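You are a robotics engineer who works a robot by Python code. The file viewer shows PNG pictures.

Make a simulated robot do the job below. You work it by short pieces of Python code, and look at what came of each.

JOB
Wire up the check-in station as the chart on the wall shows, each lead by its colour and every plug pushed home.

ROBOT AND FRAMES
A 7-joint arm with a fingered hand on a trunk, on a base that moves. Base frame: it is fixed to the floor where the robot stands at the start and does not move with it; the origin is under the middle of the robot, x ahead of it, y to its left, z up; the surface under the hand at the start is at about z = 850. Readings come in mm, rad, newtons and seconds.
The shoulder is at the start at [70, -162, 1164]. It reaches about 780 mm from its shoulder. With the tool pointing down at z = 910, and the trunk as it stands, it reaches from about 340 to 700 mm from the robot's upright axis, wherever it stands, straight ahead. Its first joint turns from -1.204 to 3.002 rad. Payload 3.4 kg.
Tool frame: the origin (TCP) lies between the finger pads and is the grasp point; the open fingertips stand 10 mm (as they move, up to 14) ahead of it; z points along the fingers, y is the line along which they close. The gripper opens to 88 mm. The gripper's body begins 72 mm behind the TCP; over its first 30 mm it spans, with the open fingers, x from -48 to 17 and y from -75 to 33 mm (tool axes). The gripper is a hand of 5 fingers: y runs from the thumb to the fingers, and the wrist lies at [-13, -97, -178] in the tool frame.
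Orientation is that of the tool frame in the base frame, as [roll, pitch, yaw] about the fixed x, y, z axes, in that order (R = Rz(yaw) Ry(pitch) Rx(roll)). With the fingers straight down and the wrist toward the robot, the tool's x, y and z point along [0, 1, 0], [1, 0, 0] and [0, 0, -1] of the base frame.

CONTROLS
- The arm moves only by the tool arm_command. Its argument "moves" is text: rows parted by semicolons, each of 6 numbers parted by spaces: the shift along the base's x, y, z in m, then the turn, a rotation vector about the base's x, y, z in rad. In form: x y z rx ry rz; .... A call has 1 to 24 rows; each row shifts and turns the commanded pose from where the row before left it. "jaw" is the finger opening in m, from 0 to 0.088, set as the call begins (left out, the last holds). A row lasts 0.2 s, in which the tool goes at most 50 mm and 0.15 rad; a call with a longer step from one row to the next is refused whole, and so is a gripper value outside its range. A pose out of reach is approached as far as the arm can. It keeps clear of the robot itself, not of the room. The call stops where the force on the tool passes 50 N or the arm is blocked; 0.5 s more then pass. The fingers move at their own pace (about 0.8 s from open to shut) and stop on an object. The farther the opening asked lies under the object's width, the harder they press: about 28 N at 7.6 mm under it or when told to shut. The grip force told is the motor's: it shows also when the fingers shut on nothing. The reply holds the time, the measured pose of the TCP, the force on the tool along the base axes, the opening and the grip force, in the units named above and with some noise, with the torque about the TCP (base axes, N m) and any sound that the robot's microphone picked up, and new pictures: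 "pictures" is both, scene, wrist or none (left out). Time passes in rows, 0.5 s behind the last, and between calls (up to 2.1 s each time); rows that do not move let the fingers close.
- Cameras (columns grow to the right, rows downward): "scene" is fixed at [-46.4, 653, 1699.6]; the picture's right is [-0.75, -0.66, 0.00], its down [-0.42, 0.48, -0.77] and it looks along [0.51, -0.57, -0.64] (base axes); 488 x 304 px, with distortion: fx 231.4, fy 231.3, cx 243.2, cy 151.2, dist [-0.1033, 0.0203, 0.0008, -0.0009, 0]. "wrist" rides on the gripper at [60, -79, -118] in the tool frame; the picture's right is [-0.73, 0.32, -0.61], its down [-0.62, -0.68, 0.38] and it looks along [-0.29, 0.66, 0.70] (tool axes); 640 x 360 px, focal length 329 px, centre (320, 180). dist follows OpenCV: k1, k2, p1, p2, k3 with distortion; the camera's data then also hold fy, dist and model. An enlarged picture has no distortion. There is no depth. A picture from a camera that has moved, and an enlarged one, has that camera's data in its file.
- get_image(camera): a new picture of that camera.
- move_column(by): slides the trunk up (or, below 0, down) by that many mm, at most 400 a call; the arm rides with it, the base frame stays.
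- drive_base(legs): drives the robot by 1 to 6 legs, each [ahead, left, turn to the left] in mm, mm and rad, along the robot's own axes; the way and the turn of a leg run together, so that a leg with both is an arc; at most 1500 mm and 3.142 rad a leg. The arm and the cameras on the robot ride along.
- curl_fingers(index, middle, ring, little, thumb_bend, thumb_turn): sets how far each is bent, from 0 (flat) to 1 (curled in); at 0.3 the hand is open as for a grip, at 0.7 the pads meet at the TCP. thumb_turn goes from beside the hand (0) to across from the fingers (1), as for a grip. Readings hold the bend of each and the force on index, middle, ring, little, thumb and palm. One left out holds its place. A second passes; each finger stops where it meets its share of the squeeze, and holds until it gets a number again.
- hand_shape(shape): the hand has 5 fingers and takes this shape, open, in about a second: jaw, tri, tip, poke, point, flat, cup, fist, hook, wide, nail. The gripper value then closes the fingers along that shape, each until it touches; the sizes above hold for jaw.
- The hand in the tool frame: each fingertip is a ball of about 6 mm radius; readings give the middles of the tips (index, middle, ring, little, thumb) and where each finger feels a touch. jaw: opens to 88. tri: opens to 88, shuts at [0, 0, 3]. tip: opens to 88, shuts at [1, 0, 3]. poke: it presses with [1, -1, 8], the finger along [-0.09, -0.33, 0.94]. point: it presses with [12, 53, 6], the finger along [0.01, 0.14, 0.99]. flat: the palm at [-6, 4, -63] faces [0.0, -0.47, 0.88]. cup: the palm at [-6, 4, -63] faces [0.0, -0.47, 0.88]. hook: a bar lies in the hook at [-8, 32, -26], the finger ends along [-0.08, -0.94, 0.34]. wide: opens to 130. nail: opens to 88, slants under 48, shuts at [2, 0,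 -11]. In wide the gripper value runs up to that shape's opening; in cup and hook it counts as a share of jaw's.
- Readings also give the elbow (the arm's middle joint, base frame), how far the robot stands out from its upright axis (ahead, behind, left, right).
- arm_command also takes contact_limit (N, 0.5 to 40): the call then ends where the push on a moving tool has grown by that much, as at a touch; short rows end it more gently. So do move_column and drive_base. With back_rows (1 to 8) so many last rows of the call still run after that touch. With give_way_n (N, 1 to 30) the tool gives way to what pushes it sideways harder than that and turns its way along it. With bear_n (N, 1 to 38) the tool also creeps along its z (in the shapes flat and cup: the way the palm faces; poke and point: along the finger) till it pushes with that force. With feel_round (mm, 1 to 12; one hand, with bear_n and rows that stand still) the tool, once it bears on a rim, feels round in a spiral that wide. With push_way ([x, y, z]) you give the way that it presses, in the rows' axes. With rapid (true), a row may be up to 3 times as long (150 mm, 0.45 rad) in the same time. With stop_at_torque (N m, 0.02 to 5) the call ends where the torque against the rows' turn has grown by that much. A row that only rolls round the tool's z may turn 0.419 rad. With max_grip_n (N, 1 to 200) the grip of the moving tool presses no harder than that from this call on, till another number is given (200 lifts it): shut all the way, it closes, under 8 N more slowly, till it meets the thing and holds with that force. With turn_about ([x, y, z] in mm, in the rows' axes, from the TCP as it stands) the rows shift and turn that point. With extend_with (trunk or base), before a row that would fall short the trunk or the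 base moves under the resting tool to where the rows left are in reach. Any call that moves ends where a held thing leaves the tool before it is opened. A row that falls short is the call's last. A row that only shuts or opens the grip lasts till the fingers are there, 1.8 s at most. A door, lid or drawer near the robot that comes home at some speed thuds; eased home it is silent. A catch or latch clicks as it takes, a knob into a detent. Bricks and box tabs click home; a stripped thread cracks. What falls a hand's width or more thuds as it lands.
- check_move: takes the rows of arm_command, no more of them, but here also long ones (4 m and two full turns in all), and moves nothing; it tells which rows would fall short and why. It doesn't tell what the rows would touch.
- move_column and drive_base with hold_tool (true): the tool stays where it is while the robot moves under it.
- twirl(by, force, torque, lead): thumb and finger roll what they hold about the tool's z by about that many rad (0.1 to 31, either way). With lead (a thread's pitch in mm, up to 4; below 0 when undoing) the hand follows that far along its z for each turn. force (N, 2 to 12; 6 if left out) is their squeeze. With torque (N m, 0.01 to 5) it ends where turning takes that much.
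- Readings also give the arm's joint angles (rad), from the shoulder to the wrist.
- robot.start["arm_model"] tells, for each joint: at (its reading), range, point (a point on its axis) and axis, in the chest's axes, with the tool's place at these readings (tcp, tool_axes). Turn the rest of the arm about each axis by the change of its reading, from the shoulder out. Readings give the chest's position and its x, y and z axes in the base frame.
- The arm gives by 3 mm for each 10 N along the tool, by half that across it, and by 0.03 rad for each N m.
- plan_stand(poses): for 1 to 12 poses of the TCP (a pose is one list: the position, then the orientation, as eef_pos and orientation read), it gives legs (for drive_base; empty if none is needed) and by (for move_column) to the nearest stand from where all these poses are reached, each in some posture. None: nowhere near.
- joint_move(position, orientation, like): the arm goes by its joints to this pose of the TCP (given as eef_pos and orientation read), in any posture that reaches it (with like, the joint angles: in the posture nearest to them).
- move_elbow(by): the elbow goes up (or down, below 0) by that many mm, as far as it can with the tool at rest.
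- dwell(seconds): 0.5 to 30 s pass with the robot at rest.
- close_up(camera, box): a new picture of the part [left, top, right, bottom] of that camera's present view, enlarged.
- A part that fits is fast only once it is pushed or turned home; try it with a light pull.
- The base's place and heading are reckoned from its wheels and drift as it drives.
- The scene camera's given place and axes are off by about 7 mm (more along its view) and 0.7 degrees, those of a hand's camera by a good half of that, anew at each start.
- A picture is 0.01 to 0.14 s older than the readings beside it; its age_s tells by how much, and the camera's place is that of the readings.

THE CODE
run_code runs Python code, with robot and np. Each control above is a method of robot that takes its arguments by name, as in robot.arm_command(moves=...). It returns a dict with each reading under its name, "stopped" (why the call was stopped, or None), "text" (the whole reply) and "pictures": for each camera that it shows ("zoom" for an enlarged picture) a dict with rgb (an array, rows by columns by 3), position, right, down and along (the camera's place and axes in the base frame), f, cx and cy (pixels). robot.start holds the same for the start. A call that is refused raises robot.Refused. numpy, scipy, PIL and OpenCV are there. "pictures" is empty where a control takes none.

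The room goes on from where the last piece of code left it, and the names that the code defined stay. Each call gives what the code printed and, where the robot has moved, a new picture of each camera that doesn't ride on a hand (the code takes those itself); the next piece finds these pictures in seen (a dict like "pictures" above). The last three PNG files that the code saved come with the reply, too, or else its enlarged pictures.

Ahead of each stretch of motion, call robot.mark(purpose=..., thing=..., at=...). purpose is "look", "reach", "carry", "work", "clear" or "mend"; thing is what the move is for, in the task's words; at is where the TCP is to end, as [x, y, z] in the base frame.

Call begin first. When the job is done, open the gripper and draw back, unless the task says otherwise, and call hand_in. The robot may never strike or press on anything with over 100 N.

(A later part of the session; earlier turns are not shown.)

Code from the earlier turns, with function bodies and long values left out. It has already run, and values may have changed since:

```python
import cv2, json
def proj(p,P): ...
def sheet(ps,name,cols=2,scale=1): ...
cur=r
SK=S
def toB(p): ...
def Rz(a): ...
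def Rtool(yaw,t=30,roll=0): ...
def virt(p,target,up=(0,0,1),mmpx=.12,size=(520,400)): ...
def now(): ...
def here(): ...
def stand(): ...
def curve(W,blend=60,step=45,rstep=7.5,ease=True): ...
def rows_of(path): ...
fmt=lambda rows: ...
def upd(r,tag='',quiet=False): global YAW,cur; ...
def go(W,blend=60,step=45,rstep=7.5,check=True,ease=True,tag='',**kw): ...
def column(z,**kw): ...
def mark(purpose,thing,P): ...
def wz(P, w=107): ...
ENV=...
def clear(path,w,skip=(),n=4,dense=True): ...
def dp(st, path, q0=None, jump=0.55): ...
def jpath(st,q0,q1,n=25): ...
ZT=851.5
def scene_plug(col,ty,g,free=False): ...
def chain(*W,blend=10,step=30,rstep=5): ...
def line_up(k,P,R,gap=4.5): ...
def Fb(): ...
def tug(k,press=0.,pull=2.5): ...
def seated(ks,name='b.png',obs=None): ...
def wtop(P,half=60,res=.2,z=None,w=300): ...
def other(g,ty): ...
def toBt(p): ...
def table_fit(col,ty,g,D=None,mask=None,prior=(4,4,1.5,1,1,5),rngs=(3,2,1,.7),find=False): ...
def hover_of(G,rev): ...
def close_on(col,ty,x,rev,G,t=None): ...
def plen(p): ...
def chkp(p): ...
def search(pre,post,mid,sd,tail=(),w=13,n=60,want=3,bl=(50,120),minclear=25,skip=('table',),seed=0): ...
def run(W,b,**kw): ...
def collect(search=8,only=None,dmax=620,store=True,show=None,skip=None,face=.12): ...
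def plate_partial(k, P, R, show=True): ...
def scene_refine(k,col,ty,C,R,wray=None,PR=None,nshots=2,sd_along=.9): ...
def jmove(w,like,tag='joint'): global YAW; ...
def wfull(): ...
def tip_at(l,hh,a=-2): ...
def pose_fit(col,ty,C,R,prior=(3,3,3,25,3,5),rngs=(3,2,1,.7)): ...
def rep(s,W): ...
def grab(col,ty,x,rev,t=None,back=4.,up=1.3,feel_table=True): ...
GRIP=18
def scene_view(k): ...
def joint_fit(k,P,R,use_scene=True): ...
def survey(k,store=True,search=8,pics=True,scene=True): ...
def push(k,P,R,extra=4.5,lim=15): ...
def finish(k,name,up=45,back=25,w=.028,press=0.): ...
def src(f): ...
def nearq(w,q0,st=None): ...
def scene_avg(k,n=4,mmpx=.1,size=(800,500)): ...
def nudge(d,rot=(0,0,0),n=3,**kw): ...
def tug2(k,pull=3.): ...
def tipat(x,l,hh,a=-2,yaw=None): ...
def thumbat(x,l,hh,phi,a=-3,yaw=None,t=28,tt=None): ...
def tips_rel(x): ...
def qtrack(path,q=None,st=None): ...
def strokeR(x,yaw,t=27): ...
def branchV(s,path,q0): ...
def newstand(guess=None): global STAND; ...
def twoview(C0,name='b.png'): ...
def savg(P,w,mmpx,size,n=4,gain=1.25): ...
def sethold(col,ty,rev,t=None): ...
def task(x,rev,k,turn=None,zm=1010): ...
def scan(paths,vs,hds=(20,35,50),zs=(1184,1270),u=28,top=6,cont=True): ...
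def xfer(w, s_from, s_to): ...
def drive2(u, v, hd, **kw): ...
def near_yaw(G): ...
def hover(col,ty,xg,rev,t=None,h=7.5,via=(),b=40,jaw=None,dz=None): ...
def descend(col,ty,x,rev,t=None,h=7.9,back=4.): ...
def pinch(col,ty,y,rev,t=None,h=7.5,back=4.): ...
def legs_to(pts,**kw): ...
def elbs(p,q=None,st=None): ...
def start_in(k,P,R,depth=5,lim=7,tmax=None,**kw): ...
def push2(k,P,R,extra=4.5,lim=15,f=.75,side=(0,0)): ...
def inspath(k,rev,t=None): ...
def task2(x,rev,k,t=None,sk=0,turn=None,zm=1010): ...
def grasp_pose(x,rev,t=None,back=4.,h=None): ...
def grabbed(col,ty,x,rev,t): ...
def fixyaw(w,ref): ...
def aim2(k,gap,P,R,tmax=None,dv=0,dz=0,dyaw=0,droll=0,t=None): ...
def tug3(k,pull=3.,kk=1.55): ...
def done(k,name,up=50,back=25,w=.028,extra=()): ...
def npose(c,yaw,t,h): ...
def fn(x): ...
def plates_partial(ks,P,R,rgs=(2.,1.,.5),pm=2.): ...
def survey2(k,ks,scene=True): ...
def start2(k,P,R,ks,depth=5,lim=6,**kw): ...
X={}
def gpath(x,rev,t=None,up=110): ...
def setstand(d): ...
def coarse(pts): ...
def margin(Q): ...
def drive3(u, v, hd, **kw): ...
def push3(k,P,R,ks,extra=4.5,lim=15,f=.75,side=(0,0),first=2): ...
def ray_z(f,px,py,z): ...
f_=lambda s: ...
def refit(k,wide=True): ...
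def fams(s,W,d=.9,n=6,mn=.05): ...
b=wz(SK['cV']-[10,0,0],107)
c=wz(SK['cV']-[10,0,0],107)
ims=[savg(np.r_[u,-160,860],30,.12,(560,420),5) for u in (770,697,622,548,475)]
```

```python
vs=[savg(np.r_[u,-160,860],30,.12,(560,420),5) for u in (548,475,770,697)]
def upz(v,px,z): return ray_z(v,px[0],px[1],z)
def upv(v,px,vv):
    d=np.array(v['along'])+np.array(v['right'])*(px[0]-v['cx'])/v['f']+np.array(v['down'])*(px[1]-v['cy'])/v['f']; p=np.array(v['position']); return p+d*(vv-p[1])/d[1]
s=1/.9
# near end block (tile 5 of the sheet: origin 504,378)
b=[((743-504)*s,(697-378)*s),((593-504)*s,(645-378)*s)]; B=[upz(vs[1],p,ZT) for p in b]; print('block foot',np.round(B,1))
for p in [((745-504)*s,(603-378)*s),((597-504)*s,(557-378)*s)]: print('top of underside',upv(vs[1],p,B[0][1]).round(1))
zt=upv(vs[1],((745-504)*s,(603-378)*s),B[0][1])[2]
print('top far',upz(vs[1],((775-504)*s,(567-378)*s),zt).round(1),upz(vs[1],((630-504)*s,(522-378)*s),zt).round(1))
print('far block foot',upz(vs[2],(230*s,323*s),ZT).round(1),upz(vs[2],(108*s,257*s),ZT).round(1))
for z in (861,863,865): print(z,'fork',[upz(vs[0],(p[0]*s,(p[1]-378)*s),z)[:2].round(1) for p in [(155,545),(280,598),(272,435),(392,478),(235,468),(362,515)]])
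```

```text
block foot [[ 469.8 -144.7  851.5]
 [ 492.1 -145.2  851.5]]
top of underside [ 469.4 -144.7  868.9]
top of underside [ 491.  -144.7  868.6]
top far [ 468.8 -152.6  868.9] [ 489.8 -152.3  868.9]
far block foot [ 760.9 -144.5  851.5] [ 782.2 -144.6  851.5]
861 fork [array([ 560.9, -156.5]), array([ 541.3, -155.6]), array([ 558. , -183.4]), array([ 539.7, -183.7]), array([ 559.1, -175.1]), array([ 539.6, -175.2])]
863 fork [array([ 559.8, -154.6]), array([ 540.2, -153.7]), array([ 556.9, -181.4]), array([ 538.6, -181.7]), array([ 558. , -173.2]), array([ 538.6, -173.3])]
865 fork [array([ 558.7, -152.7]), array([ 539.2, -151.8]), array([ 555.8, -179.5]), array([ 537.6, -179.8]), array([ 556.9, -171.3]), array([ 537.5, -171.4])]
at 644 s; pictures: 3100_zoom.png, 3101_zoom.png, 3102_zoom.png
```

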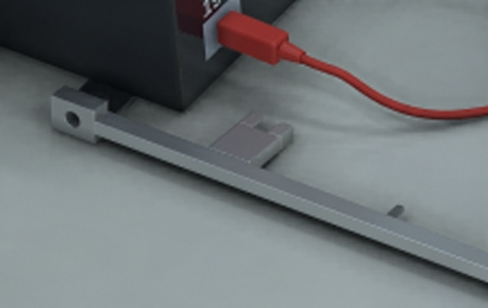

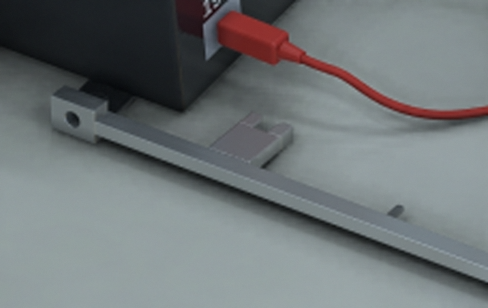

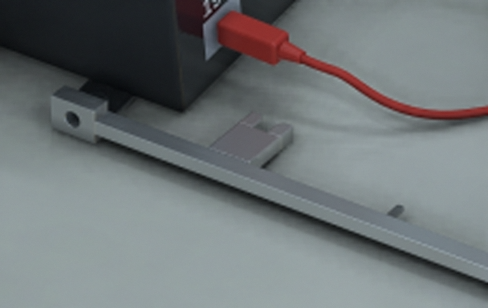

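```python
def railpose(u0,vp,phi,d=23.,t0=42.,phi0=99.,dz=0.5,dv=0):
    # phi: tilt of the forks from upright toward -v; pivot = lower edge of the underside at v=vp
    a=np.radians(phi); up=np.array([0,-np.sin(a),np.cos(a)]); sd=np.array([0,np.cos(a),np.sin(a)])
    lift=max(0,-8*np.cos(a)); ball=np.array([u0,vp+dv,ZT+lift+dz])+9*sd+d*up; t=t0-(phi0-phi); R=Rtool(90,t)
    return np.r_[ball-R@[0,0,2.6],90,t,0]
for k in ('rail1','r1f1','r1f2'): ENV[k+'_up']=ENV.pop(k)
UPS={k:ENV.pop(k+'_up') for k in ('rail1','r1f1','r1f2')}
h=here()
for t0 in (38,42,45):
    Rp_=np.array([railpose(549.5,-143.7,ph,t0=t0) for ph in np.linspace(99,8,14)]); Hv=hover_of(Rp_[0],False)
    W=[np.r_[620,-330,1010,35,32,0],np.r_[552,-205,950,85,t0-2,0],Hv]; p=curve([h]+W,50,45,7.8); Q,E=elbs(np.vstack([p,Rp_]))
    print(t0,clear(Rp_[:1],34,n=2),clear(Rp_[-1:],17,n=2),clear(p,34,n=1)); print('  ',chkp(np.vstack([p,Rp_]))[:150],margin(Q),Q[len(p)].round(1),Q[-1].round(1),E[:,2].min().round())
print(Rp_[[0,-1]])
```

```text
38 [(7.8, 'curl', 'table'), (33.5, 'palm', 'table')] [(2.5, 'cam', 'tray'), (31.1, 'cam', 'table')] [(43.8, 'curl', 'table')]
   would fall short: row 17, 18, 19, 20, 21, 22, 23, 24 (row 17: joint 2, 3 at its end (1 is at the shoulder); short by 5.0 mm and 0.14 rad; another post [1.28 0.43 0.   0.41 1.9  0.   0.  ] [ 1.7  1.9 -2.6  1.9 -0.7 -0.3  3. ] [ 1.5  0.9 -2.6  1.6  1.  -1.4  1.7] 1209.0
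42 [(4.0, 'curl', 'table'), (28.2, 'palm', 'table')] [(12.3, 'cam', 'tray'), (40.6, 'cam', 'table')] [(40.0, 'curl', 'table')]
   would fall short: row 17, 18, 19, 20, 21, 22, 23, 24 (row 17: joint 2, 3 at its end (1 is at the shoulder); short by 3.0 mm and 0.07 rad; another post [0.29 0.   0.   0.38 1.61 0.   0.12] [ 2.3  2.5 -2.6  1.8  1.3 -0.4  0.5] [ 2.7  2.6 -2.6  2.1 -0.  -1.4  0.3] 1013.0
45 [(1.1, 'curl', 'table'), (24.1, 'palm', 'table')] [(19.5, 'cam', 'tray'), (41.8, 'curl', 'table')] [(37.1, 'curl', 'table')]
   would fall short: row 13, 18, 19, 20, 21, 22, 23, 24 (row 13: joint 3 at its end (1 is at the shoulder); short by 35.0 mm and 0.0 rad; another posture [0.29 0.   0.   0.38 1.45 0.   0.08] [ 2.3  2.5 -2.5  1.8  1.4 -0.4  0.4] [ 2.7  2.6 -2.6  2.1  0.  -1.4  0.3] 1013.0
[[ 549.5  -169.66  860.38   90.     45.      0.  ]
 [ 549.5  -136.12  877.83   90.    -46.      0.  ]]
at 644 s; pictures: scene
```

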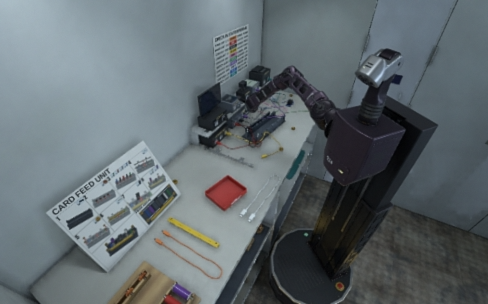

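```python
def rollpath(t0,ph1,n=8): 
    Rp_=np.array([railpose(549.5,-143.7,ph,t0=t0) for ph in np.linspace(99,ph1,n)]); return np.vstack([hover_of(Rp_[0],False),Rp_])
for t0,ph1 in ((40,10),(40,25)):
    W=rollpath(t0,ph1); print(t0,ph1); fams(stand(),W)
W=rollpath(40,12)
o=scan([W],(-200,-110,-20,60,140),hds=(10,30,50,70),zs=(1180,1248,1320),u=18,top=8)
```

```text
40 10
40 25
(140, 30, 1320) [(0.37, [-0.4, 1.0, 0.2, 0.8, 2.5, -0.9, -0.8])]
(140, 10, 1320) [(0.36, [0.4, 1.0, -0.7, 0.8, 2.5, -0.8, -0.8])]
(60, 10, 1320) [(0.3, [0.4, 1.1, -0.9, 1.2, 2.5, -0.4, -0.6])]
(60, 70, 1320) [(0.29, [-0.9, 0.4, 1.3, 0.7, 2.1, -1.1, -0.8])]
(60, 50, 1320) [(0.27, [-0.9, 0.7, 0.8, 1.1, 2.3, -0.8, -0.7])]
(140, 50, 1180) [(0.26, [1.5, 2.2, -2.3, 1.1, 0.1, 0.9, 2.1])]
(-20, 10, 1320) [(0.22, [0.4, 1.0, -1.0, 1.4, 2.0, -0.2, -0.1])]
(-20, 70, 1320) [(0.21, [-0.9, 0.3, 1.1, 1.2, 2.1, -0.8, -0.5])]
at 644 s; pictures: none, as the robot has not moved
```

```python
for k in ('o1','o2'):
    x,ims,e,n=scene_plug('orange','P',X[k]); X[k]=np.array(x[:3]); print(k,x[:3],e,n)
Go1=gpath(X['o1'],False); Go2=gpath(X['o2'],False); I12=inspath('12V',False); IsP=inspath('sP',False)
GI=gpath([680,40,15],False); RW=rollpath(40,12)
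def m_(s,W): a=rep(s,W); return '  - ' if a is None else '%.2f'%a[0]
print('roll o1 o2 I 12V sP')
for z in (1248,1320):
  for v in (0,70,140,220,300,380,460):
    print(z,v,' | '.join('%d: '%hd+' '.join(m_((18,v,hd,z),W) for W in (RW,Go1,Go2,GI,I12,IsP)) for hd in (15,35,55)))
```

```text
o1 [602.97 406.43  -1.76] 0.046006201487020025 51
o2 [601.83 364.17  -1.6 ] 0.03700361072925966 51
roll o1 o2 I 12V sP
1248 0 15: -0.04   -    -  0.14 0.31 0.24 | 35: -0.02   -    -  0.08 0.52 0.53 | 55: 0.13   -    -  0.31 0.67 0.74
1248 70 15: -0.05   -    -  0.15 0.42 0.36 | 35: -0.03   -    -  0.12 0.67 0.67 | 55: 0.11   -  0.05 0.40 0.64 0.71
1248 140 15: 0.02   -    -  0.16 0.41 0.51 | 35: -0.02   -    -  0.23 0.73 0.79 | 55: 0.16 0.11 0.09 0.50 0.62 0.66
1248 220 15: 0.15   -    -  0.21   -    -  | 35:   -  -0.04 -0.03 0.38   -  0.50 | 55:   -  0.09 0.09 0.61   -    - 
1248 300 15:   -  -0.01 0.01 0.27   -    -  | 35:   -  -0.02 -0.02 0.52   -    -  | 55:   -  0.12 0.15 0.53   -    - 
1248 380 15:   -  0.02 0.02 0.41   -    -  | 35:   -  -0.05 -0.02 0.65   -    -  | 55:   -  0.19 0.24 0.59   -    - 
1248 460 15:   -  0.02 0.01 0.58   -    -  | 35:   -  0.03 0.08 0.63   -    -  | 55:   -  0.28 0.34 0.46   -    - 
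1320 0 15: 0.26   -    -  0.19   -  0.30 | 35: 0.10   -    -  0.17 0.54 0.52 | 55: 0.14   -    -  0.32 0.71 0.71
1320 70 15: 0.24   -    -  0.18   -  0.40 | 35: 0.19   -    -  0.21 0.57 0.67 | 55: 0.34   -    -  0.40 0.57 0.73
1320 140 15: 0.34   -    -  0.22   -  0.34 | 35: 0.38   -    -  0.27   -  0.73 | 55:   -    -  0.14 0.48   -  0.65
1320 220 15:   -    -    -  0.27   -    -  | 35:   -    -  -0.01 0.39   -    -  | 55:   -  0.14 0.13 0.59   -    - 
1320 300 15:   -    -  0.03 0.35   -    -  | 35:   -  0.02 0.01 0.53   -    -  | 55:   -  0.15 0.17 0.58   -    - 
1320 380 15:   -  0.04 0.04 0.46   -    -  | 35:   -  -0.00 0.03 0.69   -    -  | 55:   -  0.21 0.23 0.54   -    - 
1320 460 15:   -  0.05 0.06 0.61   -    -  | 35:   -  0.07 0.11 0.67   -    -  | 55:   -  0.28 0.33 0.48   -    -
at 644 s; pictures: 3107_zoom.png, 3108_zoom.png
```

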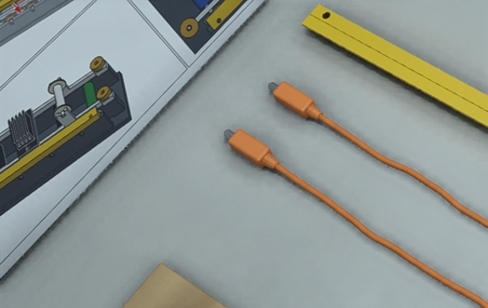

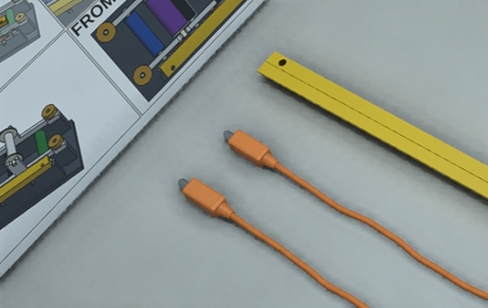

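```python
print(list(ENV)); print(clear(Go1,25,n=3),clear(Go2,25,n=3)); print(clear(I12,8,n=4),clear(IsP,8,n=4))
print('roll o1 o2 I 12V sP')
for z in (1248,1320):
  for v in (0,70,140,220,300,380):
    print(z,v,' | '.join('%d: '%hd+' '.join(m_((18,v,hd,z),W) for W in (RW,Go1,Go2,GI,I12,IsP)) for hd in (65,80,95)))
```

```text
['table', 'pu', 'comp', 'switch', 'shelf', 'upper', 'printer', 'monitor', 'camhead', 'wall', 'back', 'frame', 'pinA', 'pinB', 'pinC', 'pinD', 'pinE', 'pinF', 'tray', 'sink', 'nut1', 'nut2', 'nut3', 'nut4', 'ybar', 'poster', 'partsboard', 'rail', 'fork1', 'fork2', 'rpin', 'plugU3', 'plugcam', 'plugL1', 'plugpL', 'plugL3', 'plugL2', 'plugcL', 'plugU1', 'plugpad', 'plug5V', 'plug19V', 'plugsV', 'plugcP', 'plugcV']
[(15.6, 'curl', 'table'), (37.5, 'wrist', 'partsboard'), (43.7, 'palm', 'partsboard')] [(15.6, 'curl', 'table'), (17.9, 'curl', 'ybar'), (19.8, 'index', 'ybar')]
[(8.2, 'itip', 'pu'), (8.2, 'ttip', 'pu'), (9.6, 'index', 'pu'), (10.4, 'thumb', 'pu')] [(7.2, 'itip', 'upper'), (7.2, 'ttip', 'upper'), (8.6, 'index', 'upper'), (9.4, 'thumb', 'upper')]
roll o1 o2 I 12V sP
1248 0 65: 0.07   -    -  0.44 0.62 0.68 | 80: -0.06   -  0.11 0.63 0.39 0.65 | 95: 0.08   -  0.32 0.52 0.38 0.80
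1248 70 65: 0.03   -  0.22 0.52 0.59 0.62 | 80: 0.14 0.30 0.40 0.56 0.39 0.32 | 95:   -  0.42 0.51 0.59   -    - 
1248 140 65: 0.08 0.21 0.20 0.61 0.33 0.67 | 80:   -  0.38 0.38 0.51   -    -  | 95:   -  0.55 0.58 0.58   -    - 
1248 220 65:   -  0.20 0.21 0.52   -    -  | 80:   -  0.39 0.41 0.61   -    -  | 95:   -  0.59 0.58 0.30   -    - 
1248 300 65:   -  0.23 0.27 0.56   -    -  | 80:   -  0.43 0.46 0.19   -    -  | 95:   -  0.56 0.52 0.65   -    - 
1248 380 65:   -  0.32 0.36 0.54   -    -  | 80:   -  0.48 0.44 0.56   -    -  | 95:   -  0.49 0.49 0.29   -    - 
1320 0 65: 0.23   -    -  0.44 0.63 0.70 | 80: 0.31   -    -  0.59 0.50 0.39 | 95:   -    -    -  0.55   -  0.56
1320 70 65: 0.32   -    -  0.50 0.34 0.75 | 80:   -    -  0.38 0.60   -  0.36 | 95:   -  0.30 0.45 0.42   -    - 
1320 140 65:   -  0.27 0.24 0.58   -  0.41 | 80:   -  0.43 0.40 0.51   -    -  | 95:   -  0.51 0.56 0.49   -    - 
1320 220 65:   -  0.23 0.24 0.57   -    -  | 80:   -  0.41 0.41 0.41   -    -  | 95:   -  0.56 0.56 0.64   -    - 
1320 300 65:   -  0.26 0.29 0.50   -    -  | 80:   -  0.42 0.43 0.48   -    -  | 95:   -  0.55 0.53 0.45   -    - 
1320 380 65:   -  0.30 0.33 0.72   -    -  | 80:   -  0.45 0.48 0.51   -    -  | 95:   -  0.49 0.44   -    -    -
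at 644 s; pictures: none, as the robot has not moved
```

```python
XI=np.array([680,50,10.]); GI=gpath(XI,False)
S1=np.vstack([Go2[:2],Go2[1]+[20,-40,150,0,0,0],GI[1]+[0,40,120,0,0,0],GI[1]])
S2=np.vstack([Go1[:2],Go1[1]+[20,-60,170,0,0,0],np.r_[640,50,1060,0,30,0],I12[0]+[-30,30,70,0,0,0],I12])
S3=np.vstack([GI[:2],GI[1]+[-10,-40,150,0,0,0],IsP])
for v in (40,70,100):
  for hd in (65,72,80):
    print(v,hd,' | '.join('%d: '%z+' '.join(m_((18,v,hd,z),W) for W in (S1,S2,S3)) for z in (1200,1248)),' roll',[m_((18,v,hd,z),RW) for z in (1200,1248,1290,1330,1370)])
```

```text
40 65 1200: 0.21   -  0.48 | 1248: 0.10   -  0.48  roll ['0.09', '0.06', '0.12', '0.36', '0.40']
40 72 1200: 0.29 0.01 0.54 | 1248: 0.27   -  0.55  roll ['-0.06', '-0.01', '0.18', '0.32', '  - ']
40 80 1200: 0.39 0.13 0.56 | 1248: 0.37 0.08 0.60  roll ['-0.08', '0.07', '0.23', '0.23', '  - ']
70 65 1200: 0.20 0.11 0.53 | 1248: 0.22   -  0.50  roll ['0.05', '0.03', '0.21', '0.32', '  - ']
70 72 1200: 0.27 0.25 0.54 | 1248: 0.30 0.17 0.58  roll ['-0.02', '0.08', '0.23', '  - ', '  - ']
70 80 1200: 0.38 0.10 0.56 | 1248: 0.40 0.25 0.32  roll ['0.02', '0.14', '0.14', '  - ', '  - ']
100 65 1200: 0.19 0.21 0.53 | 1248: 0.20 0.24 0.54  roll ['0.06', '0.11', '0.23', '  - ', '  - ']
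100 72 1200: 0.26 0.28 0.54 | 1248: 0.29 0.31 0.58  roll ['0.04', '0.14', '  - ', '  - ', '  - ']
100 80 1200: 0.38 0.39 0.57 | 1248: 0.38   -  0.57  roll ['0.03', '  - ', '  - ', '  - ', '  - ']
at 644 s; pictures: none, as the robot has not moved
```

```python
print('now',np.round(cur['joint angles'],1))
for s in [(18,75,72,1280),(18,85,75,1250)]:
    for ph in (12,25): print(s,'roll',ph); fams(s,rollpath(40,ph),n=5)
s=(18,85,75,1225)
for nm_,W in (('S1',S1),('S2',S2),('S3',S3)): print(nm_); fams(s,W,n=5)
```

```text
now [ 0.9  1.8 -1.8  1.4  0.8 -0.9  2.9]
(18, 75, 72, 1280) roll 12
    [-0.9  0.4  1.5  0.8  2.  -1.2 -0.7] m 0.22 elb [ 267. -160. 1115.]
(18, 75, 72, 1280) roll 25
    [-0.9  0.4  1.5  0.8  2.  -1.2 -0.7] m 0.22 elb [ 267. -160. 1115.]
(18, 85, 75, 1250) roll 12
    [-1.   0.4  1.6  0.7  2.  -1.3 -0.7] m 0.15 elb [ 270. -150. 1102.]
(18, 85, 75, 1250) roll 25
    [-1.   0.4  1.6  0.7  2.  -1.3 -0.7] m 0.15 elb [ 270. -150. 1102.]
S1
    [ 1.5 -0.1  2.2  1.3  0.4  0.9 -0.6] m 0.31 elb [ 265.  410. 1195.]
    [ 1.5 -0.1  2.1  1.3 -2.6 -0.9  2.5] m 0.27 elb [ 253.  411. 1177.]
    [ 1.  -0.2  1.4  1.3  1.3  1.3 -1. ] m 0.11 elb [ 227.  378. 1073.]
S2
    [ 1.5 -0.1  2.1  1.1  0.4  1.1 -0.5] m 0.32 elb [ 270.  406. 1176.]
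    [ 1.4 -0.1  2.   1.1 -2.5 -1.1  2.5] m 0.29 elb [ 262.  406. 1161.]
S3
    [ 1.   0.3  1.9  1.9 -0.9 -0.8  0.6] m 0.57 elb [ 358.  314. 1062.]
    [-0.7  2.  -0.8  1.9 -2.3  0.8  0.7] m 0.34 elb [ 490.  120. 1304.]
    [ 1.5  0.6  2.2  1.9 -0.4 -0.3 -0.4] m 0.33 elb [ 430.  306. 1200.]
    [ 0.3  1.8 -1.4  1.9 -2.3  1.1  0.4] m 0.33 elb [ 482.   21. 1283.]
    [-0.2  1.9 -1.1  1.9  0.9 -1.  -2.6] m 0.29 elb [ 488.   62. 1297.]
at 644 s; pictures: none, as the robot has not moved
```

```python
st=stand()
for z in (1320,1380,1440):
    for t0,ph in ((40,12),(40,25)):
        print(z,t0,ph); fams((st[0],st[1],st[2],z),rollpath(t0,ph),n=4)
```

```text
1320 40 12
1320 40 25
    [-0.8  0.6  0.5  1.6  1.5 -0.4  0.2] m 0.06 elb [ 231. -406. 1137.]
    [-1.   1.5 -0.3  1.6  1.8  0.7  0.7] m 0.06 elb [ 407. -368. 1280.]
1380 40 12
    [-0.7  0.6  0.4  1.4  1.9 -0.3 -0.3] m 0.31 elb [ 242. -380. 1170.]
    [-0.7  1.1 -0.3  1.4  1.4  0.4  0.8] m 0.31 elb [ 350. -389. 1257.]
    [-0.7  0.9  0.1  1.4  0.2  0.1  1.7] m 0.31 elb [ 288. -399. 1214.]
    [-0.7  0.7  0.3  1.4 -0.8  0.2  2.6] m 0.31 elb [ 263. -393. 1192.]
1380 40 25
    [-0.7  0.6  0.4  1.4  1.9 -0.3 -0.3] m 0.33 elb [ 242. -380. 1170.]
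    [-0.6  1.2 -0.4  1.4  1.5  0.5  0.8] m 0.33 elb [ 359. -385. 1262.]
    [-0.7  0.9  0.1  1.4  0.6  0.2  1.4] m 0.33 elb [ 296. -400. 1221.]
    [-0.   1.3 -1.4  1.4  1.8  0.7  0.8] m 0.33 elb [ 409. -346. 1283.]
1440 40 12
    [-0.5  0.6  0.3  1.1  2.4 -0.4 -0.9] m 0.39 elb [ 263. -345. 1205.]
    [-0.2  0.2  1.1  1.1  1.3 -0.9 -0.6] m 0.39 elb [ 233. -247. 1147.]
    [-0.5  0.6  0.3  1.1 -0.9  0.4  2.4] m 0.39 elb [ 258. -340. 1200.]
    [-0.1  1.1 -1.2  1.1  1.5  0.7  1. ] m 0.39 elb [ 379. -334. 1277.]
1440 40 25
    [-0.5  0.6  0.3  1.1  2.4 -0.4 -0.9] m 0.43 elb [ 263. -345. 1205.]
    [-0.2  0.2  1.1  1.1  1.3 -0.9 -0.6] m 0.43 elb [ 233. -247. 1147.]
    [-0.5  0.6  0.3  1.1 -0.7  0.4  2.3] m 0.43 elb [ 263. -345. 1205.]
    [ 0.2  1.1 -1.7  1.1  1.7  0.8  1. ] m 0.43 elb [ 401. -310. 1283.]
at 644 s; pictures: none, as the robot has not moved
```

```python
h=here()
for dz in (150,180):
    s=(st[0],st[1],st[2],st[3]+dz); h2=h+[0,0,dz,0,0,0]; Rp_=np.array([railpose(549.5,-143.7,ph,t0=41) for ph in np.linspace(99,10,13)]); Hv=hover_of(Rp_[0],False)
    for W in ([np.r_[600,-300,1030,45,35,0],Hv],[np.r_[590,-260,1000,60,38,0],Hv]):
        p=curve([h2]+W,50,45,7.8); full=np.vstack([p,Rp_]); Q,E=elbs(full,None,s)
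        print(dz,len(p),chkp(full-[0,0,dz,0,0,0])[:170],margin(Q),Q[len(p)].round(1),Q[-1].round(1))
```

```text
150 16 would fall short: row 10, 11, 12, 13, 14, 15, 16, 17, 18, 19, 20, 21, 22, 23, 24 (row 10: joint 2, 3 at its end (1 is at the shoulder); short by 54.0 mm and 0.227 rad; an [0.63 0.58 0.   0.66 1.59 0.   0.  ] [ 1.4  1.5 -2.6  1.8 -0.4 -0.5  3. ] [ 1.   0.7 -2.2  1.2  0.8 -1.4  1.8]
150 16 would fall short: row 10, 11, 12, 13, 14, 15, 16, 17, 18, 19, 20, 21, 22, 23, 24 (row 10: joint 2, 3 at its end (1 is at the shoulder); short by 42.0 mm and 0.157 rad; an [0.63 0.57 0.   0.68 1.59 0.   0.  ] [ 1.4  1.5 -2.6  1.8 -0.4 -0.5  3. ] [ 1.   0.7 -2.2  1.2  0.8 -1.4  1.8]
180 16 would fall short: row 8, 9, 10, 11, 12, 13, 14, 15, 16, 17, 18, 19, 20, 21, 22, 23, 24 (row 8: joint 2, 3 at its end (1 is at the shoulder); short by 9.0 mm and 0.035 rad [0.77 0.61 0.   0.7  1.48 0.   0.  ] [-0.3  0.4  0.5  0.9 -1.2  0.5  2.4] [ 0.8  0.7 -1.9  1.   0.6 -1.4  1.7]
180 16 would fall short: row 9, 10, 11, 12, 13, 14, 15, 16, 17, 18, 19, 20, 21, 22, 23, 24 (row 9: joint 2, 3 at its end (1 is at the shoulder); short by 21.0 mm and 0.087 rad;  [0.77 0.59 0.   0.7  1.48 0.   0.  ] [-0.3  0.4  0.5  0.9 -1.2  0.5  2.4] [ 0.8  0.7 -1.9  1.   0.6 -1.4  1.7]
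at 644 s; pictures: scene
```

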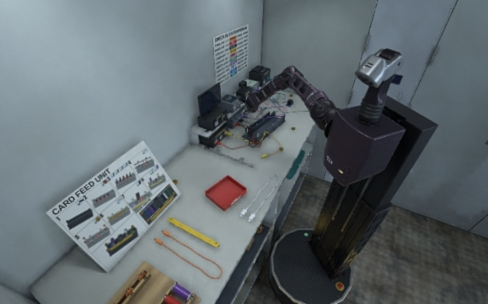

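```python
s=(st[0],st[1],st[2],1420.); Wr=np.vstack([Hv,Rp_]); c=chain(*Wr); q0=np.array(cur['joint angles'])
q,V=dp(s,c); out=[]
for i in np.argsort(np.abs(q-q0).max(1)+.3*np.linalg.norm(q-q0,axis=1)):
    if V[i]<.25 or any(np.abs(q[i]-o).max()<.5 for o in out): continue
    out.append(q[i]); Q,E=elbs(c,q[i],s); J=jpath(s,q0,q[i]); L=np.linspace(J[0,:3],J[-1,:3],len(J))
    print(q[i].round(1),'V %.2f'%V[i],'track m %.2f'%margin(Q).min(),Q[-1].round(1),'off %.0f zmin %.0f'%(np.linalg.norm(J[:,:3]-L,axis=1).max(),J[:,2].min()),clear(J[:,:6],34,n=1,dense=False))
    if len(out)>9: break
```

```text
[-0.5  0.9 -0.2  1.2  0.8  0.3  1.3] V 0.36 track m 0.03 [ 0.1  0.3 -0.1  1.1 -0.7 -1.4  0.8] off 166 zmin 897 [(21.3, 'itip', 'upper')]
[-0.6  0.8 -0.   1.2  0.2  0.3  1.7] V 0.36 track m 0.00 [ 0.1  0.3 -0.2  1.1 -0.6 -1.4  0.9] off 197 zmin 897 [(6.0, 'itip', 'upper')]
[ 0.3  1.2 -1.8  1.2  1.8  0.9  1. ] V 0.36 track m 0.00 [ 0.1  0.3 -0.2  1.1  2.5  1.4 -2.3] off 80 zmin 897 [(37.9, 'curl', 'pinA')]
[-0.4  1.1 -0.7  1.2  1.3  0.5  1. ] V 0.36 track m 0.00 [ 0.1  0.3 -0.2  1.1  2.5  1.4 -2.3] off 124 zmin 897 [(26.4, 'itip', 'plugsV')]
[-0.1  1.2 -1.3  1.2  1.6  0.7  1. ] V 0.36 track m 0.00 [ 0.1  0.3 -0.2  1.1  2.5  1.4 -2.3] off 90 zmin 897 [(34.0, 'itip', 'plugsV')]
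[-0.6  0.7  0.1  1.2 -0.4  0.3  2.1] V 0.36 track m 0.00 [ 0.8  0.7 -2.   1.1  0.6 -1.4  1.7] off 237 zmin 897 [(10.4, 'itip', 'upper')]
[-0.5  0.6  0.4  1.2 -1.   0.4  2.5] V 0.36 track m 0.00 [ 0.8  0.7 -2.   1.1  0.6 -1.4  1.7] off 295 zmin 897 [(4.0, 'itip', 'monitor')]
[-0.4  0.4  0.7  1.2 -1.5  0.7  2.7] V 0.32 track m 0.00 [-0.2  0.4  0.5  1.3 -2.9  0.9  3. ] off 388 zmin 897 [(-14.1, 'itip', 'monitor')]
[-0.1  0.2  1.2  1.2 -2.   1.1  2.6] V 0.36 track m 0.00 [-0.2  0.4  0.5  1.3 -2.9  0.9  3. ] off 503 zmin 897 [(-14.0, 'itip', 'monitor')]
[-0.4  0.4  0.7  1.2  1.6 -0.7 -0.5] V 0.36 track m 0.27 [ 0.1  0.   0.4  1.1 -1.1 -1.1  0.6] off 307 zmin 897 [(29.0, 'itip', 'upper')]
at 644 s; pictures: none, as the robot has not moved
```

```python
for q1 in ([-0.1,1.2,-1.3,1.2,1.6,0.7,1.],[-0.5,0.9,-0.2,1.2,0.8,0.3,1.3]):
    Q=qtrack(c,np.array(q1),s); print(np.c_[c[:,4],Q][::3].round(1))
for t0 in (41,44):
    G0=railpose(549.5,-143.7,99,t0=t0); print(t0,clear([G0],34,n=2))
```

```text
[[ 41.   -0.1   1.2  -1.3   1.2   1.6   0.7   1. ]
 [ 33.2  -0.    1.1  -1.2   1.1   1.8   0.5   0.6]
 [ 18.9   0.1   1.2  -1.3   1.4   2.5   0.5  -0.2]
 [  4.6   1.    1.   -2.6   1.5   2.9   0.8   0. ]
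 [ -9.8   1.    1.1  -2.6   1.5   2.9   0.8  -0.1]
 [-24.1   1.    1.1  -2.6   1.5   2.9   0.9  -0.3]
 [-38.4   0.    0.5  -0.2   1.3   2.7   1.4  -2.2]]
[[ 41.   -0.5   0.9  -0.2   1.2   0.8   0.3   1.3]
 [ 33.2  -0.4   0.8  -0.2   1.1   0.7   0.1   1.1]
 [ 18.9  -0.4   0.6   0.2   1.4   0.4  -0.4   0.9]
 [  4.6  -0.4   0.5   0.3   1.5   0.1  -0.7   0.9]
 [ -9.8  -0.3   0.4   0.2   1.5  -0.2  -1.    0.9]
 [-24.1  -0.1   0.4   0.1   1.4  -0.4  -1.2   0.8]
 [-38.4  -0.    0.3  -0.    1.3  -0.6  -1.3   0.8]]
41 [(4.9, 'curl', 'table'), (29.6, 'palm', 'table')]
44 [(2.0, 'curl', 'table'), (25.5, 'palm', 'table')]
at 644 s; pictures: none, as the robot has not moved
```

```python
Hh=Hv+[-4,-14,45,0,0,0]; ql=qtrack(np.linspace(Hv,Hh,4),np.array([-0.5,0.9,-0.2,1.2,0.8,0.3,1.3]),s)[-1]
J=jpath(s,q0,ql); print(ql.round(2),clear(J[:,:6],31,n=2,dense=False),J[:,2].min(),J[:,0].max())
assert clear(J[:,:6],31,n=1,dense=False)[0][0]>18
mark('mend','tipped rail',Rp_[0]); column(1420); print(stand())
jmove(Hh,ql)
Rp_=np.array([railpose(549.5,-143.7,ph,t0=41) for ph in np.linspace(99,12,13)]); Hv=hover_of(Rp_[0],False)
print(chkp(np.vstack([here(),Hv,Rp_]))[:300])
```

```text
[-0.8   0.97  0.    1.38  0.84  0.26  1.21] [(36.8, 'itip', 'upper'), (38.5, 'index', 'upper')] 929.3027611451208 707.5634348292419
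column t=647 [ 687.2 -478.2 1121.7   -3.3   30.6   -2.9] F [ 0.7  0.1 -0.1] w 31.2 gf 0.0 q [ 0.9   1.8  -1.78  1.36  0.84 -0.92  2.85]  
(np.float64(12.65400118114679), np.float64(-111.38491730963595), np.float64(50.13214544908324), 1417.1)
joint t=650 [ 546.3 -208.8  942.1   90.1   41.2    0.2] F [0.9 0.3 0.1] w 31.2 gf 0.0 q [-0.82  0.95  0.04  1.41  0.84  0.24  1.2 ]  
every row is in reach
at 650 s; pictures: scene
```

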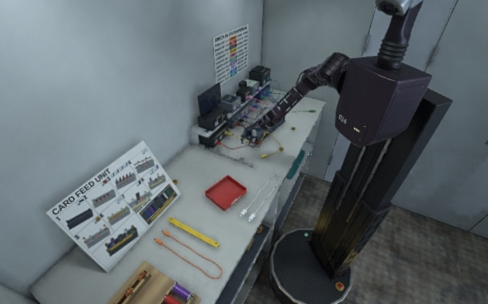

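```python
go([Hv],blend=10,step=25,jaw=.033,tag='hover')
def railpts(u0,vp,phi,yaw=0.):
    a=np.radians(phi); up=np.array([0,-np.sin(a),np.cos(a)]); sd=np.array([0,np.cos(a),np.sin(a)]); o=np.array([0,0,max(0,-8*np.cos(a))])+9*sd
    B=lambda uc,hu,hs,d0,d1:np.array([[uc+i*hu,0,0]+o+j*hs*sd+d*up for i in(-1,1) for j in(-1,1) for d in(d0,d1)])@Rz(yaw).T+[u0,vp,ZT]
    return [B(0,10,4,8,40),B(76.5,134,4,0,8),B(-68.5,11,9,0,8),B(221.5,11,9,0,8),B(148,10,4,8,40)]
def drawbox(p,Bs):
    im=p['rgb'].copy()
    for B in Bs:
        uv=proj(p,B)
        for i in range(8):
            for b in (1,2,4):
                if not i&b: cv2.line(im,tuple(int(round(t)) for t in uv[i]),tuple(int(round(t)) for t in uv[i|b]),(0,255,255),1)
    return im
v=virt(toB(wz(np.r_[549.5,-165,860],200)),np.r_[549.5,-165,860],mmpx=.12,size=(700,500))
sheet([drawbox(v,railpts(549.5,-143.7,99)),wfull()],'b.png',2)
```

```text
hover t=651 [ 549.5 -196.6  896.5   89.7   40.9   -0.2] F [-0.6  0.6  0.4] w 30.3 gf 0.1 q [-0.58  0.9  -0.18  1.2   0.78  0.3   1.23]
at 651 s; pictures: scene, b.png
```

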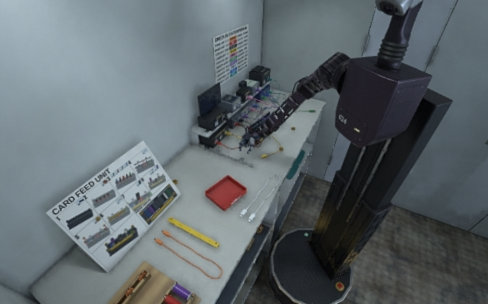

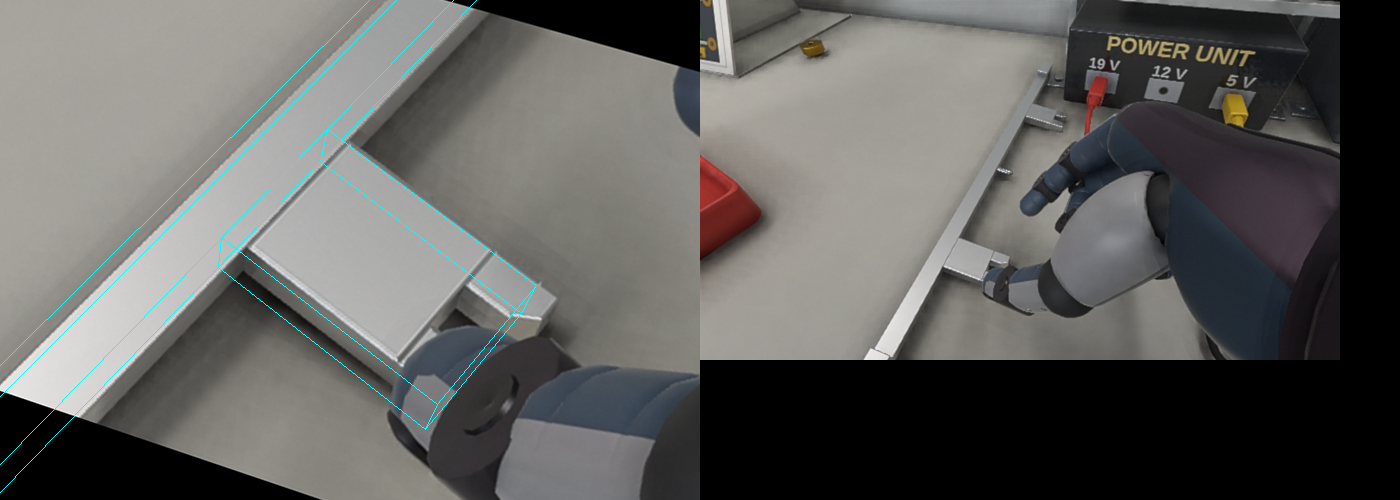

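```python
VP=-146.7; G=railpose(549.8,VP,99,t0=41,dz=1.0); print(G)
go([G+[0,-6,13,0,0,0],G],blend=8,step=14,tag='down',contact_limit=4)
v=virt(toB(wz(np.r_[549.5,-168,860],220)),np.r_[549.5,-168,860],mmpx=.12,size=(700,500))
P,R=now(); ft=np.array(cur['fingertips']); print((P+ft[[0,4]]@R.T).round(1))
sheet([drawbox(v,railpts(549.8,VP,99)[:1]),savg(np.r_[549.5,-168,862],30,.12,(700,500),3)],'b.png',2)
```

```text
[ 549.8  -172.53  861.     90.     41.      0.  ]
down t=653 [ 548.1 -172.3  861.4   90.1   41.    -0.1] F [ 1.  -0.2  0.3] w 30.3 gf 0.0 q [-0.38  0.83 -0.35  1.02  0.71  0.35  1.27]  
[[ 569.8 -170.   858.4]
 [ 524.9 -171.2  859. ]]
at 653 s; pictures: scene, b.png
```

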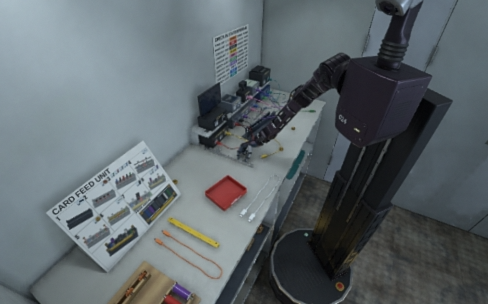

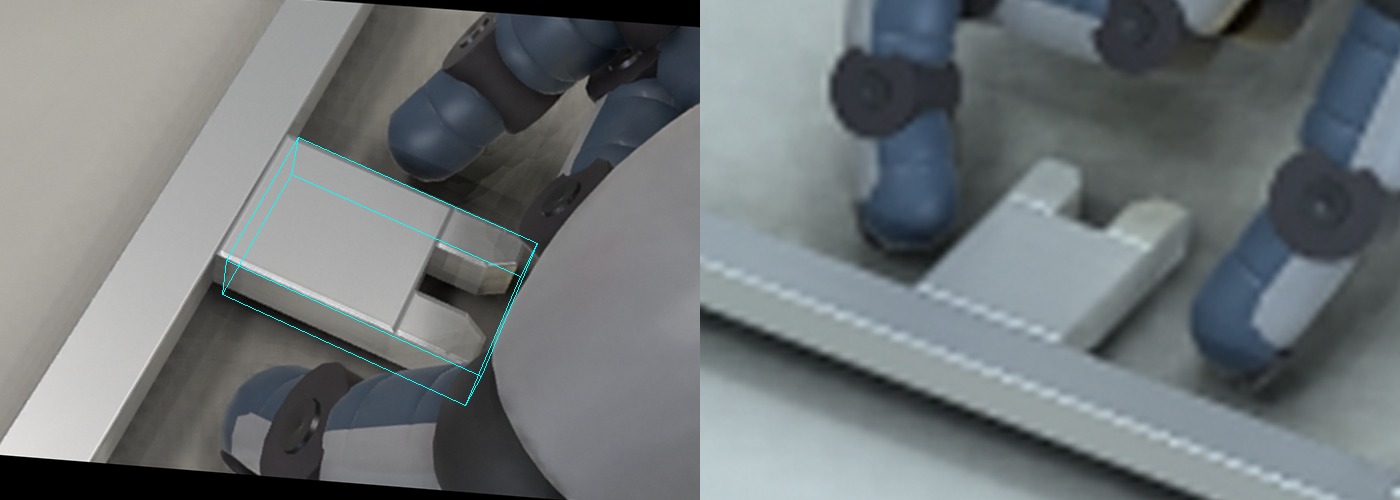

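```python
rows=nudge([2.7,0.3,0],n=1)+[np.zeros(6)]*3
r=upd(robot.arm_command(moves=fmt(rows),jaw=0.0,max_grip_n=GRIP),'grip')
v=virt(toB(wz(np.r_[549.5,-168,860],220)),np.r_[549.5,-168,860],mmpx=.12,size=(700,500))
P,R=now(); ft=np.array(cur['fingertips']); print((P+ft[[0,4]]@R.T).round(1))
sheet([drawbox(v,railpts(549.8,VP,99)[:1]),savg(np.r_[600,-160,862],90,.45,(700,500),2)],'b.png',2)
```

```text
grip t=655 [ 551.3 -174.   859.9   90.2   40.9   -0.1] F [-1.3  0.1 -0.2] w 14.3 gf 8.0 q [-0.36  0.83 -0.36  1.    0.7   0.35  1.29]  mean force: [-0.12, 0.22, 0.85] | touch: [[-0.2, 9.7, 3.6], -, -, -, [1.2, -9.4, 3.0]]
[[ 564.4 -171.9  857.9]
 [ 537.2 -171.9  858.5]]
at 655 s; pictures: scene, b.png
```

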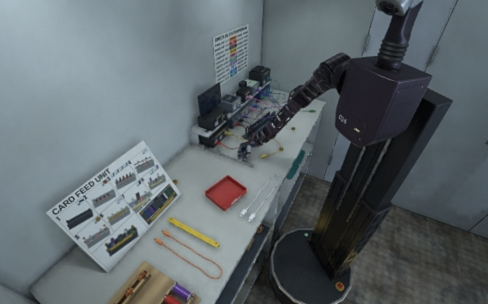

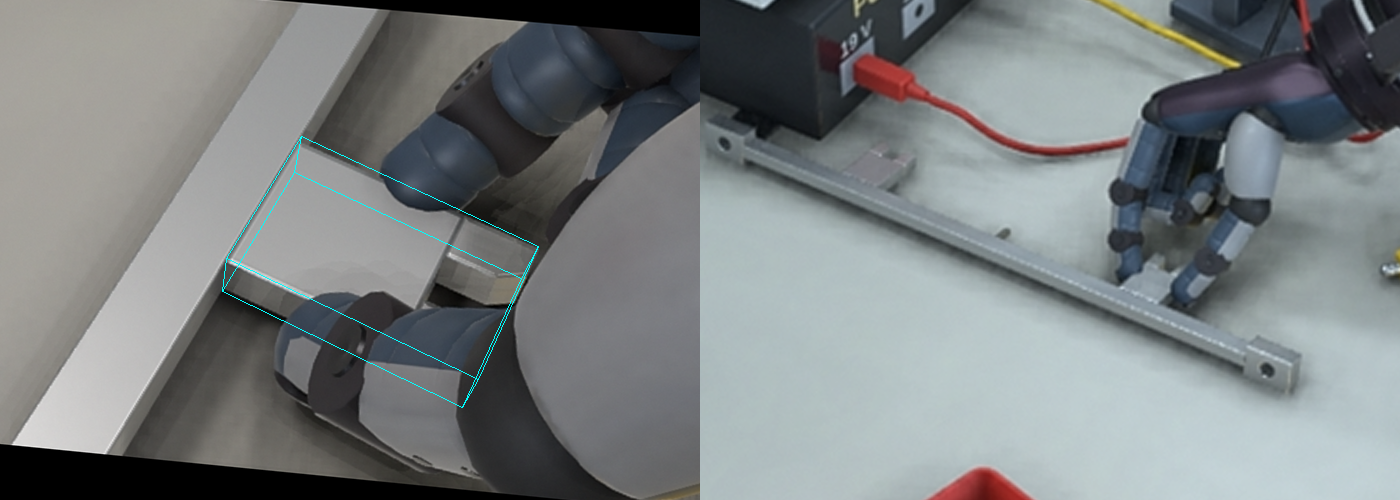

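```python
h=here(); off=h[:3]-railpose(549.8,VP,99,d=24,t0=41)[:3]; print(off)
def rp(ph,dv=0): w=railpose(549.8,VP,ph,d=24,t0=41,dv=dv); w[:3]+=off*[1,1,.5]; return w
mark('mend','tipped rail',rp(12))
path=np.array([h]+[rp(ph) for ph in (94,88,81,74)])
upd(robot.arm_command(moves=fmt(rows_of(path))),'roll')
v=virt(toB(wz(here()[:3],220)),here()[:3]+[0,5,0],mmpx=.12,size=(700,500))
sheet([drawbox(v,railpts(549.8,VP,74)[:1]),savg(np.r_[600,-160,862],90,.45,(700,500),2)],'b.png',2)
```

```text
[ 1.54 -0.47 -0.45]
roll t=656 [ 550.4 -165.4  869.4   90.1   16.3    0.1] F [-0.7 -0.8  0.2] w 14.0 gf 7.8 q [-0.45  0.54  0.23  1.41  0.34 -0.46  0.9 ]  touch: [[-0.8, 9.7, 4.2], -, -, -, [-0.2, -9.7, 2.6]]
at 656 s; pictures: scene, b.png
```

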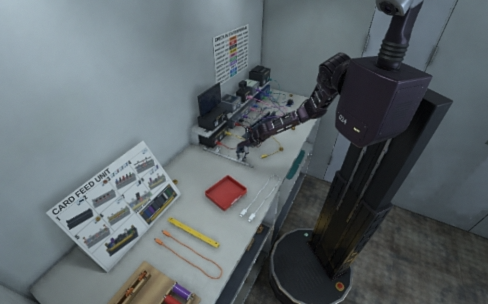

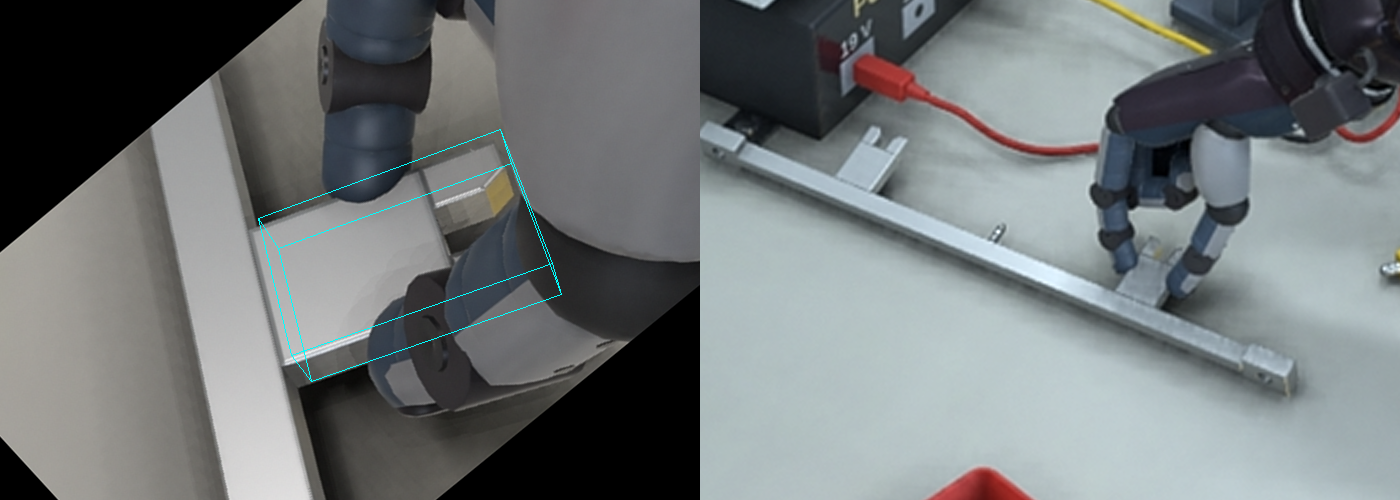

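```python
h=here(); phs=np.linspace(74,12,10)[1:]
path=np.array([h]+[rp(ph,dv=5*(74-ph)/62) for ph in phs]); print(chkp(path)[:200],clear(path[-1:],15,n=2))
upd(robot.arm_command(moves=fmt(rows_of(path))),'roll')
v=virt(toB(wz(here()[:3],260)),here()[:3]+[0,0,-8],mmpx=.15,size=(700,500))
sheet([drawbox(v,railpts(549.8,VP+5,12)[:1]),savg(np.r_[620,-140,862],90,.5,(700,500),2)],'b.png',2)
```

```text
every row is in reach [(20.4, 'cam', 'tray'), (42.9, 'curl', 'table')]
roll t=658 [ 553.5 -134.7  881.2   89.9  -46.2   -0.1] F [-0.5 -0.4  2.1] w 14.0 gf 14.6 q [ 0.08  0.24  0.04  1.15 -0.78 -1.34  0.77]  touch: [[1.6, 10.3, 3.1], -, -, -, [1.1, -10.3, 0.9]]
at 658 s; pictures: scene, b.png
```

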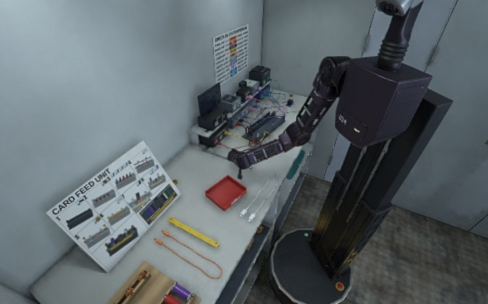

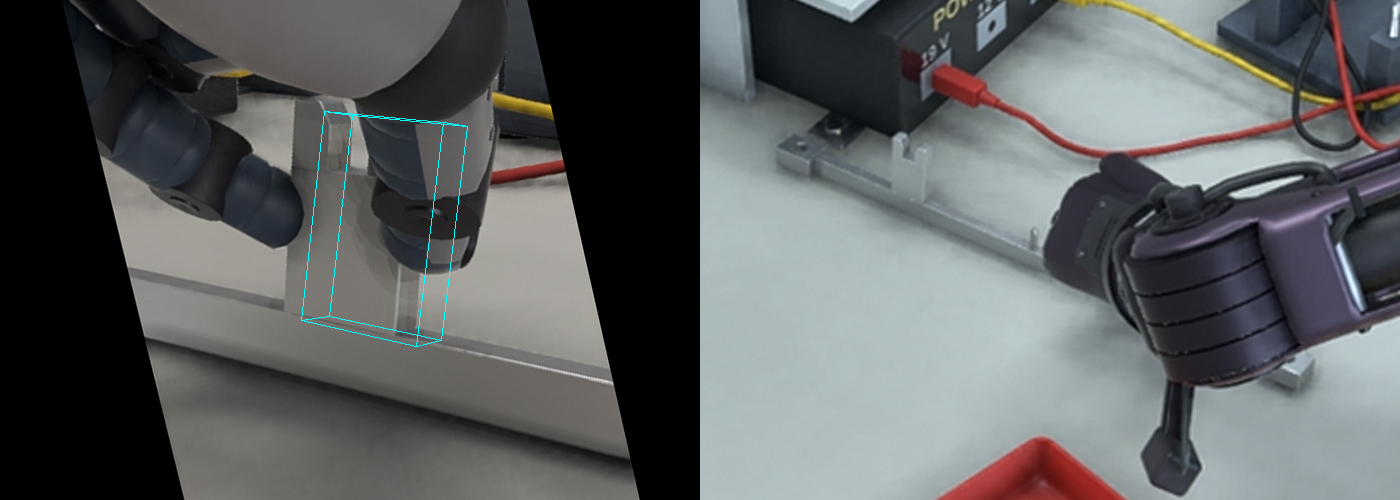

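```python
h=here(); W=[h+[0,9,14,0,0,0],h+[0,25,75,0,14,0]]; mark('mend','rail stood up again',W[-1])
rows=[np.zeros(6)]*3+rows_of(curve([h]+W,12,25,6)); print(robot.check_move(moves=fmt(rows))['text'][:60])
upd(robot.arm_command(moves=fmt(rows),jaw=.036),'release')
ENV.update(UPS)
sheet([savg(np.r_[620,-135,862],90,.45,(800,560),2),wfull()],'a.png',2)
sB=(18,85,75,1225); G2=grasp_pose(X['o2'],False,h=7.4); H2=hover_of(G2,False); st=stand()
pre=xfer(H2+[-15,0,50,0,0,0],sB,st); print(pre)
p=curve([here(),pre],50,45,7.8); Q,E=elbs(p); print(len(p),chkp(p)[:200],Q[-1].round(1),margin(Q))
```

```text
every row is in reach
fingertips at the last pose, as now be
release t=661 [ 551.8 -111.7  954.7   89.9  -32.3   -0.1] F [-0.6 -0.1  1.3] w 34.4 gf 0.1 q [-0.02  0.15  0.26  1.64 -0.64 -1.4   0.47]  
[ 618.12  -83.36 1141.35  -26.46   30.      0.  ]
20 every row is in reach [ 1.  -0.3  1.2  1.5 -1.8 -1.4  2. ] [1.14 0.14 1.34 0.81 1.07 0.   0.99]
at 661 s; pictures: scene, a.png
```

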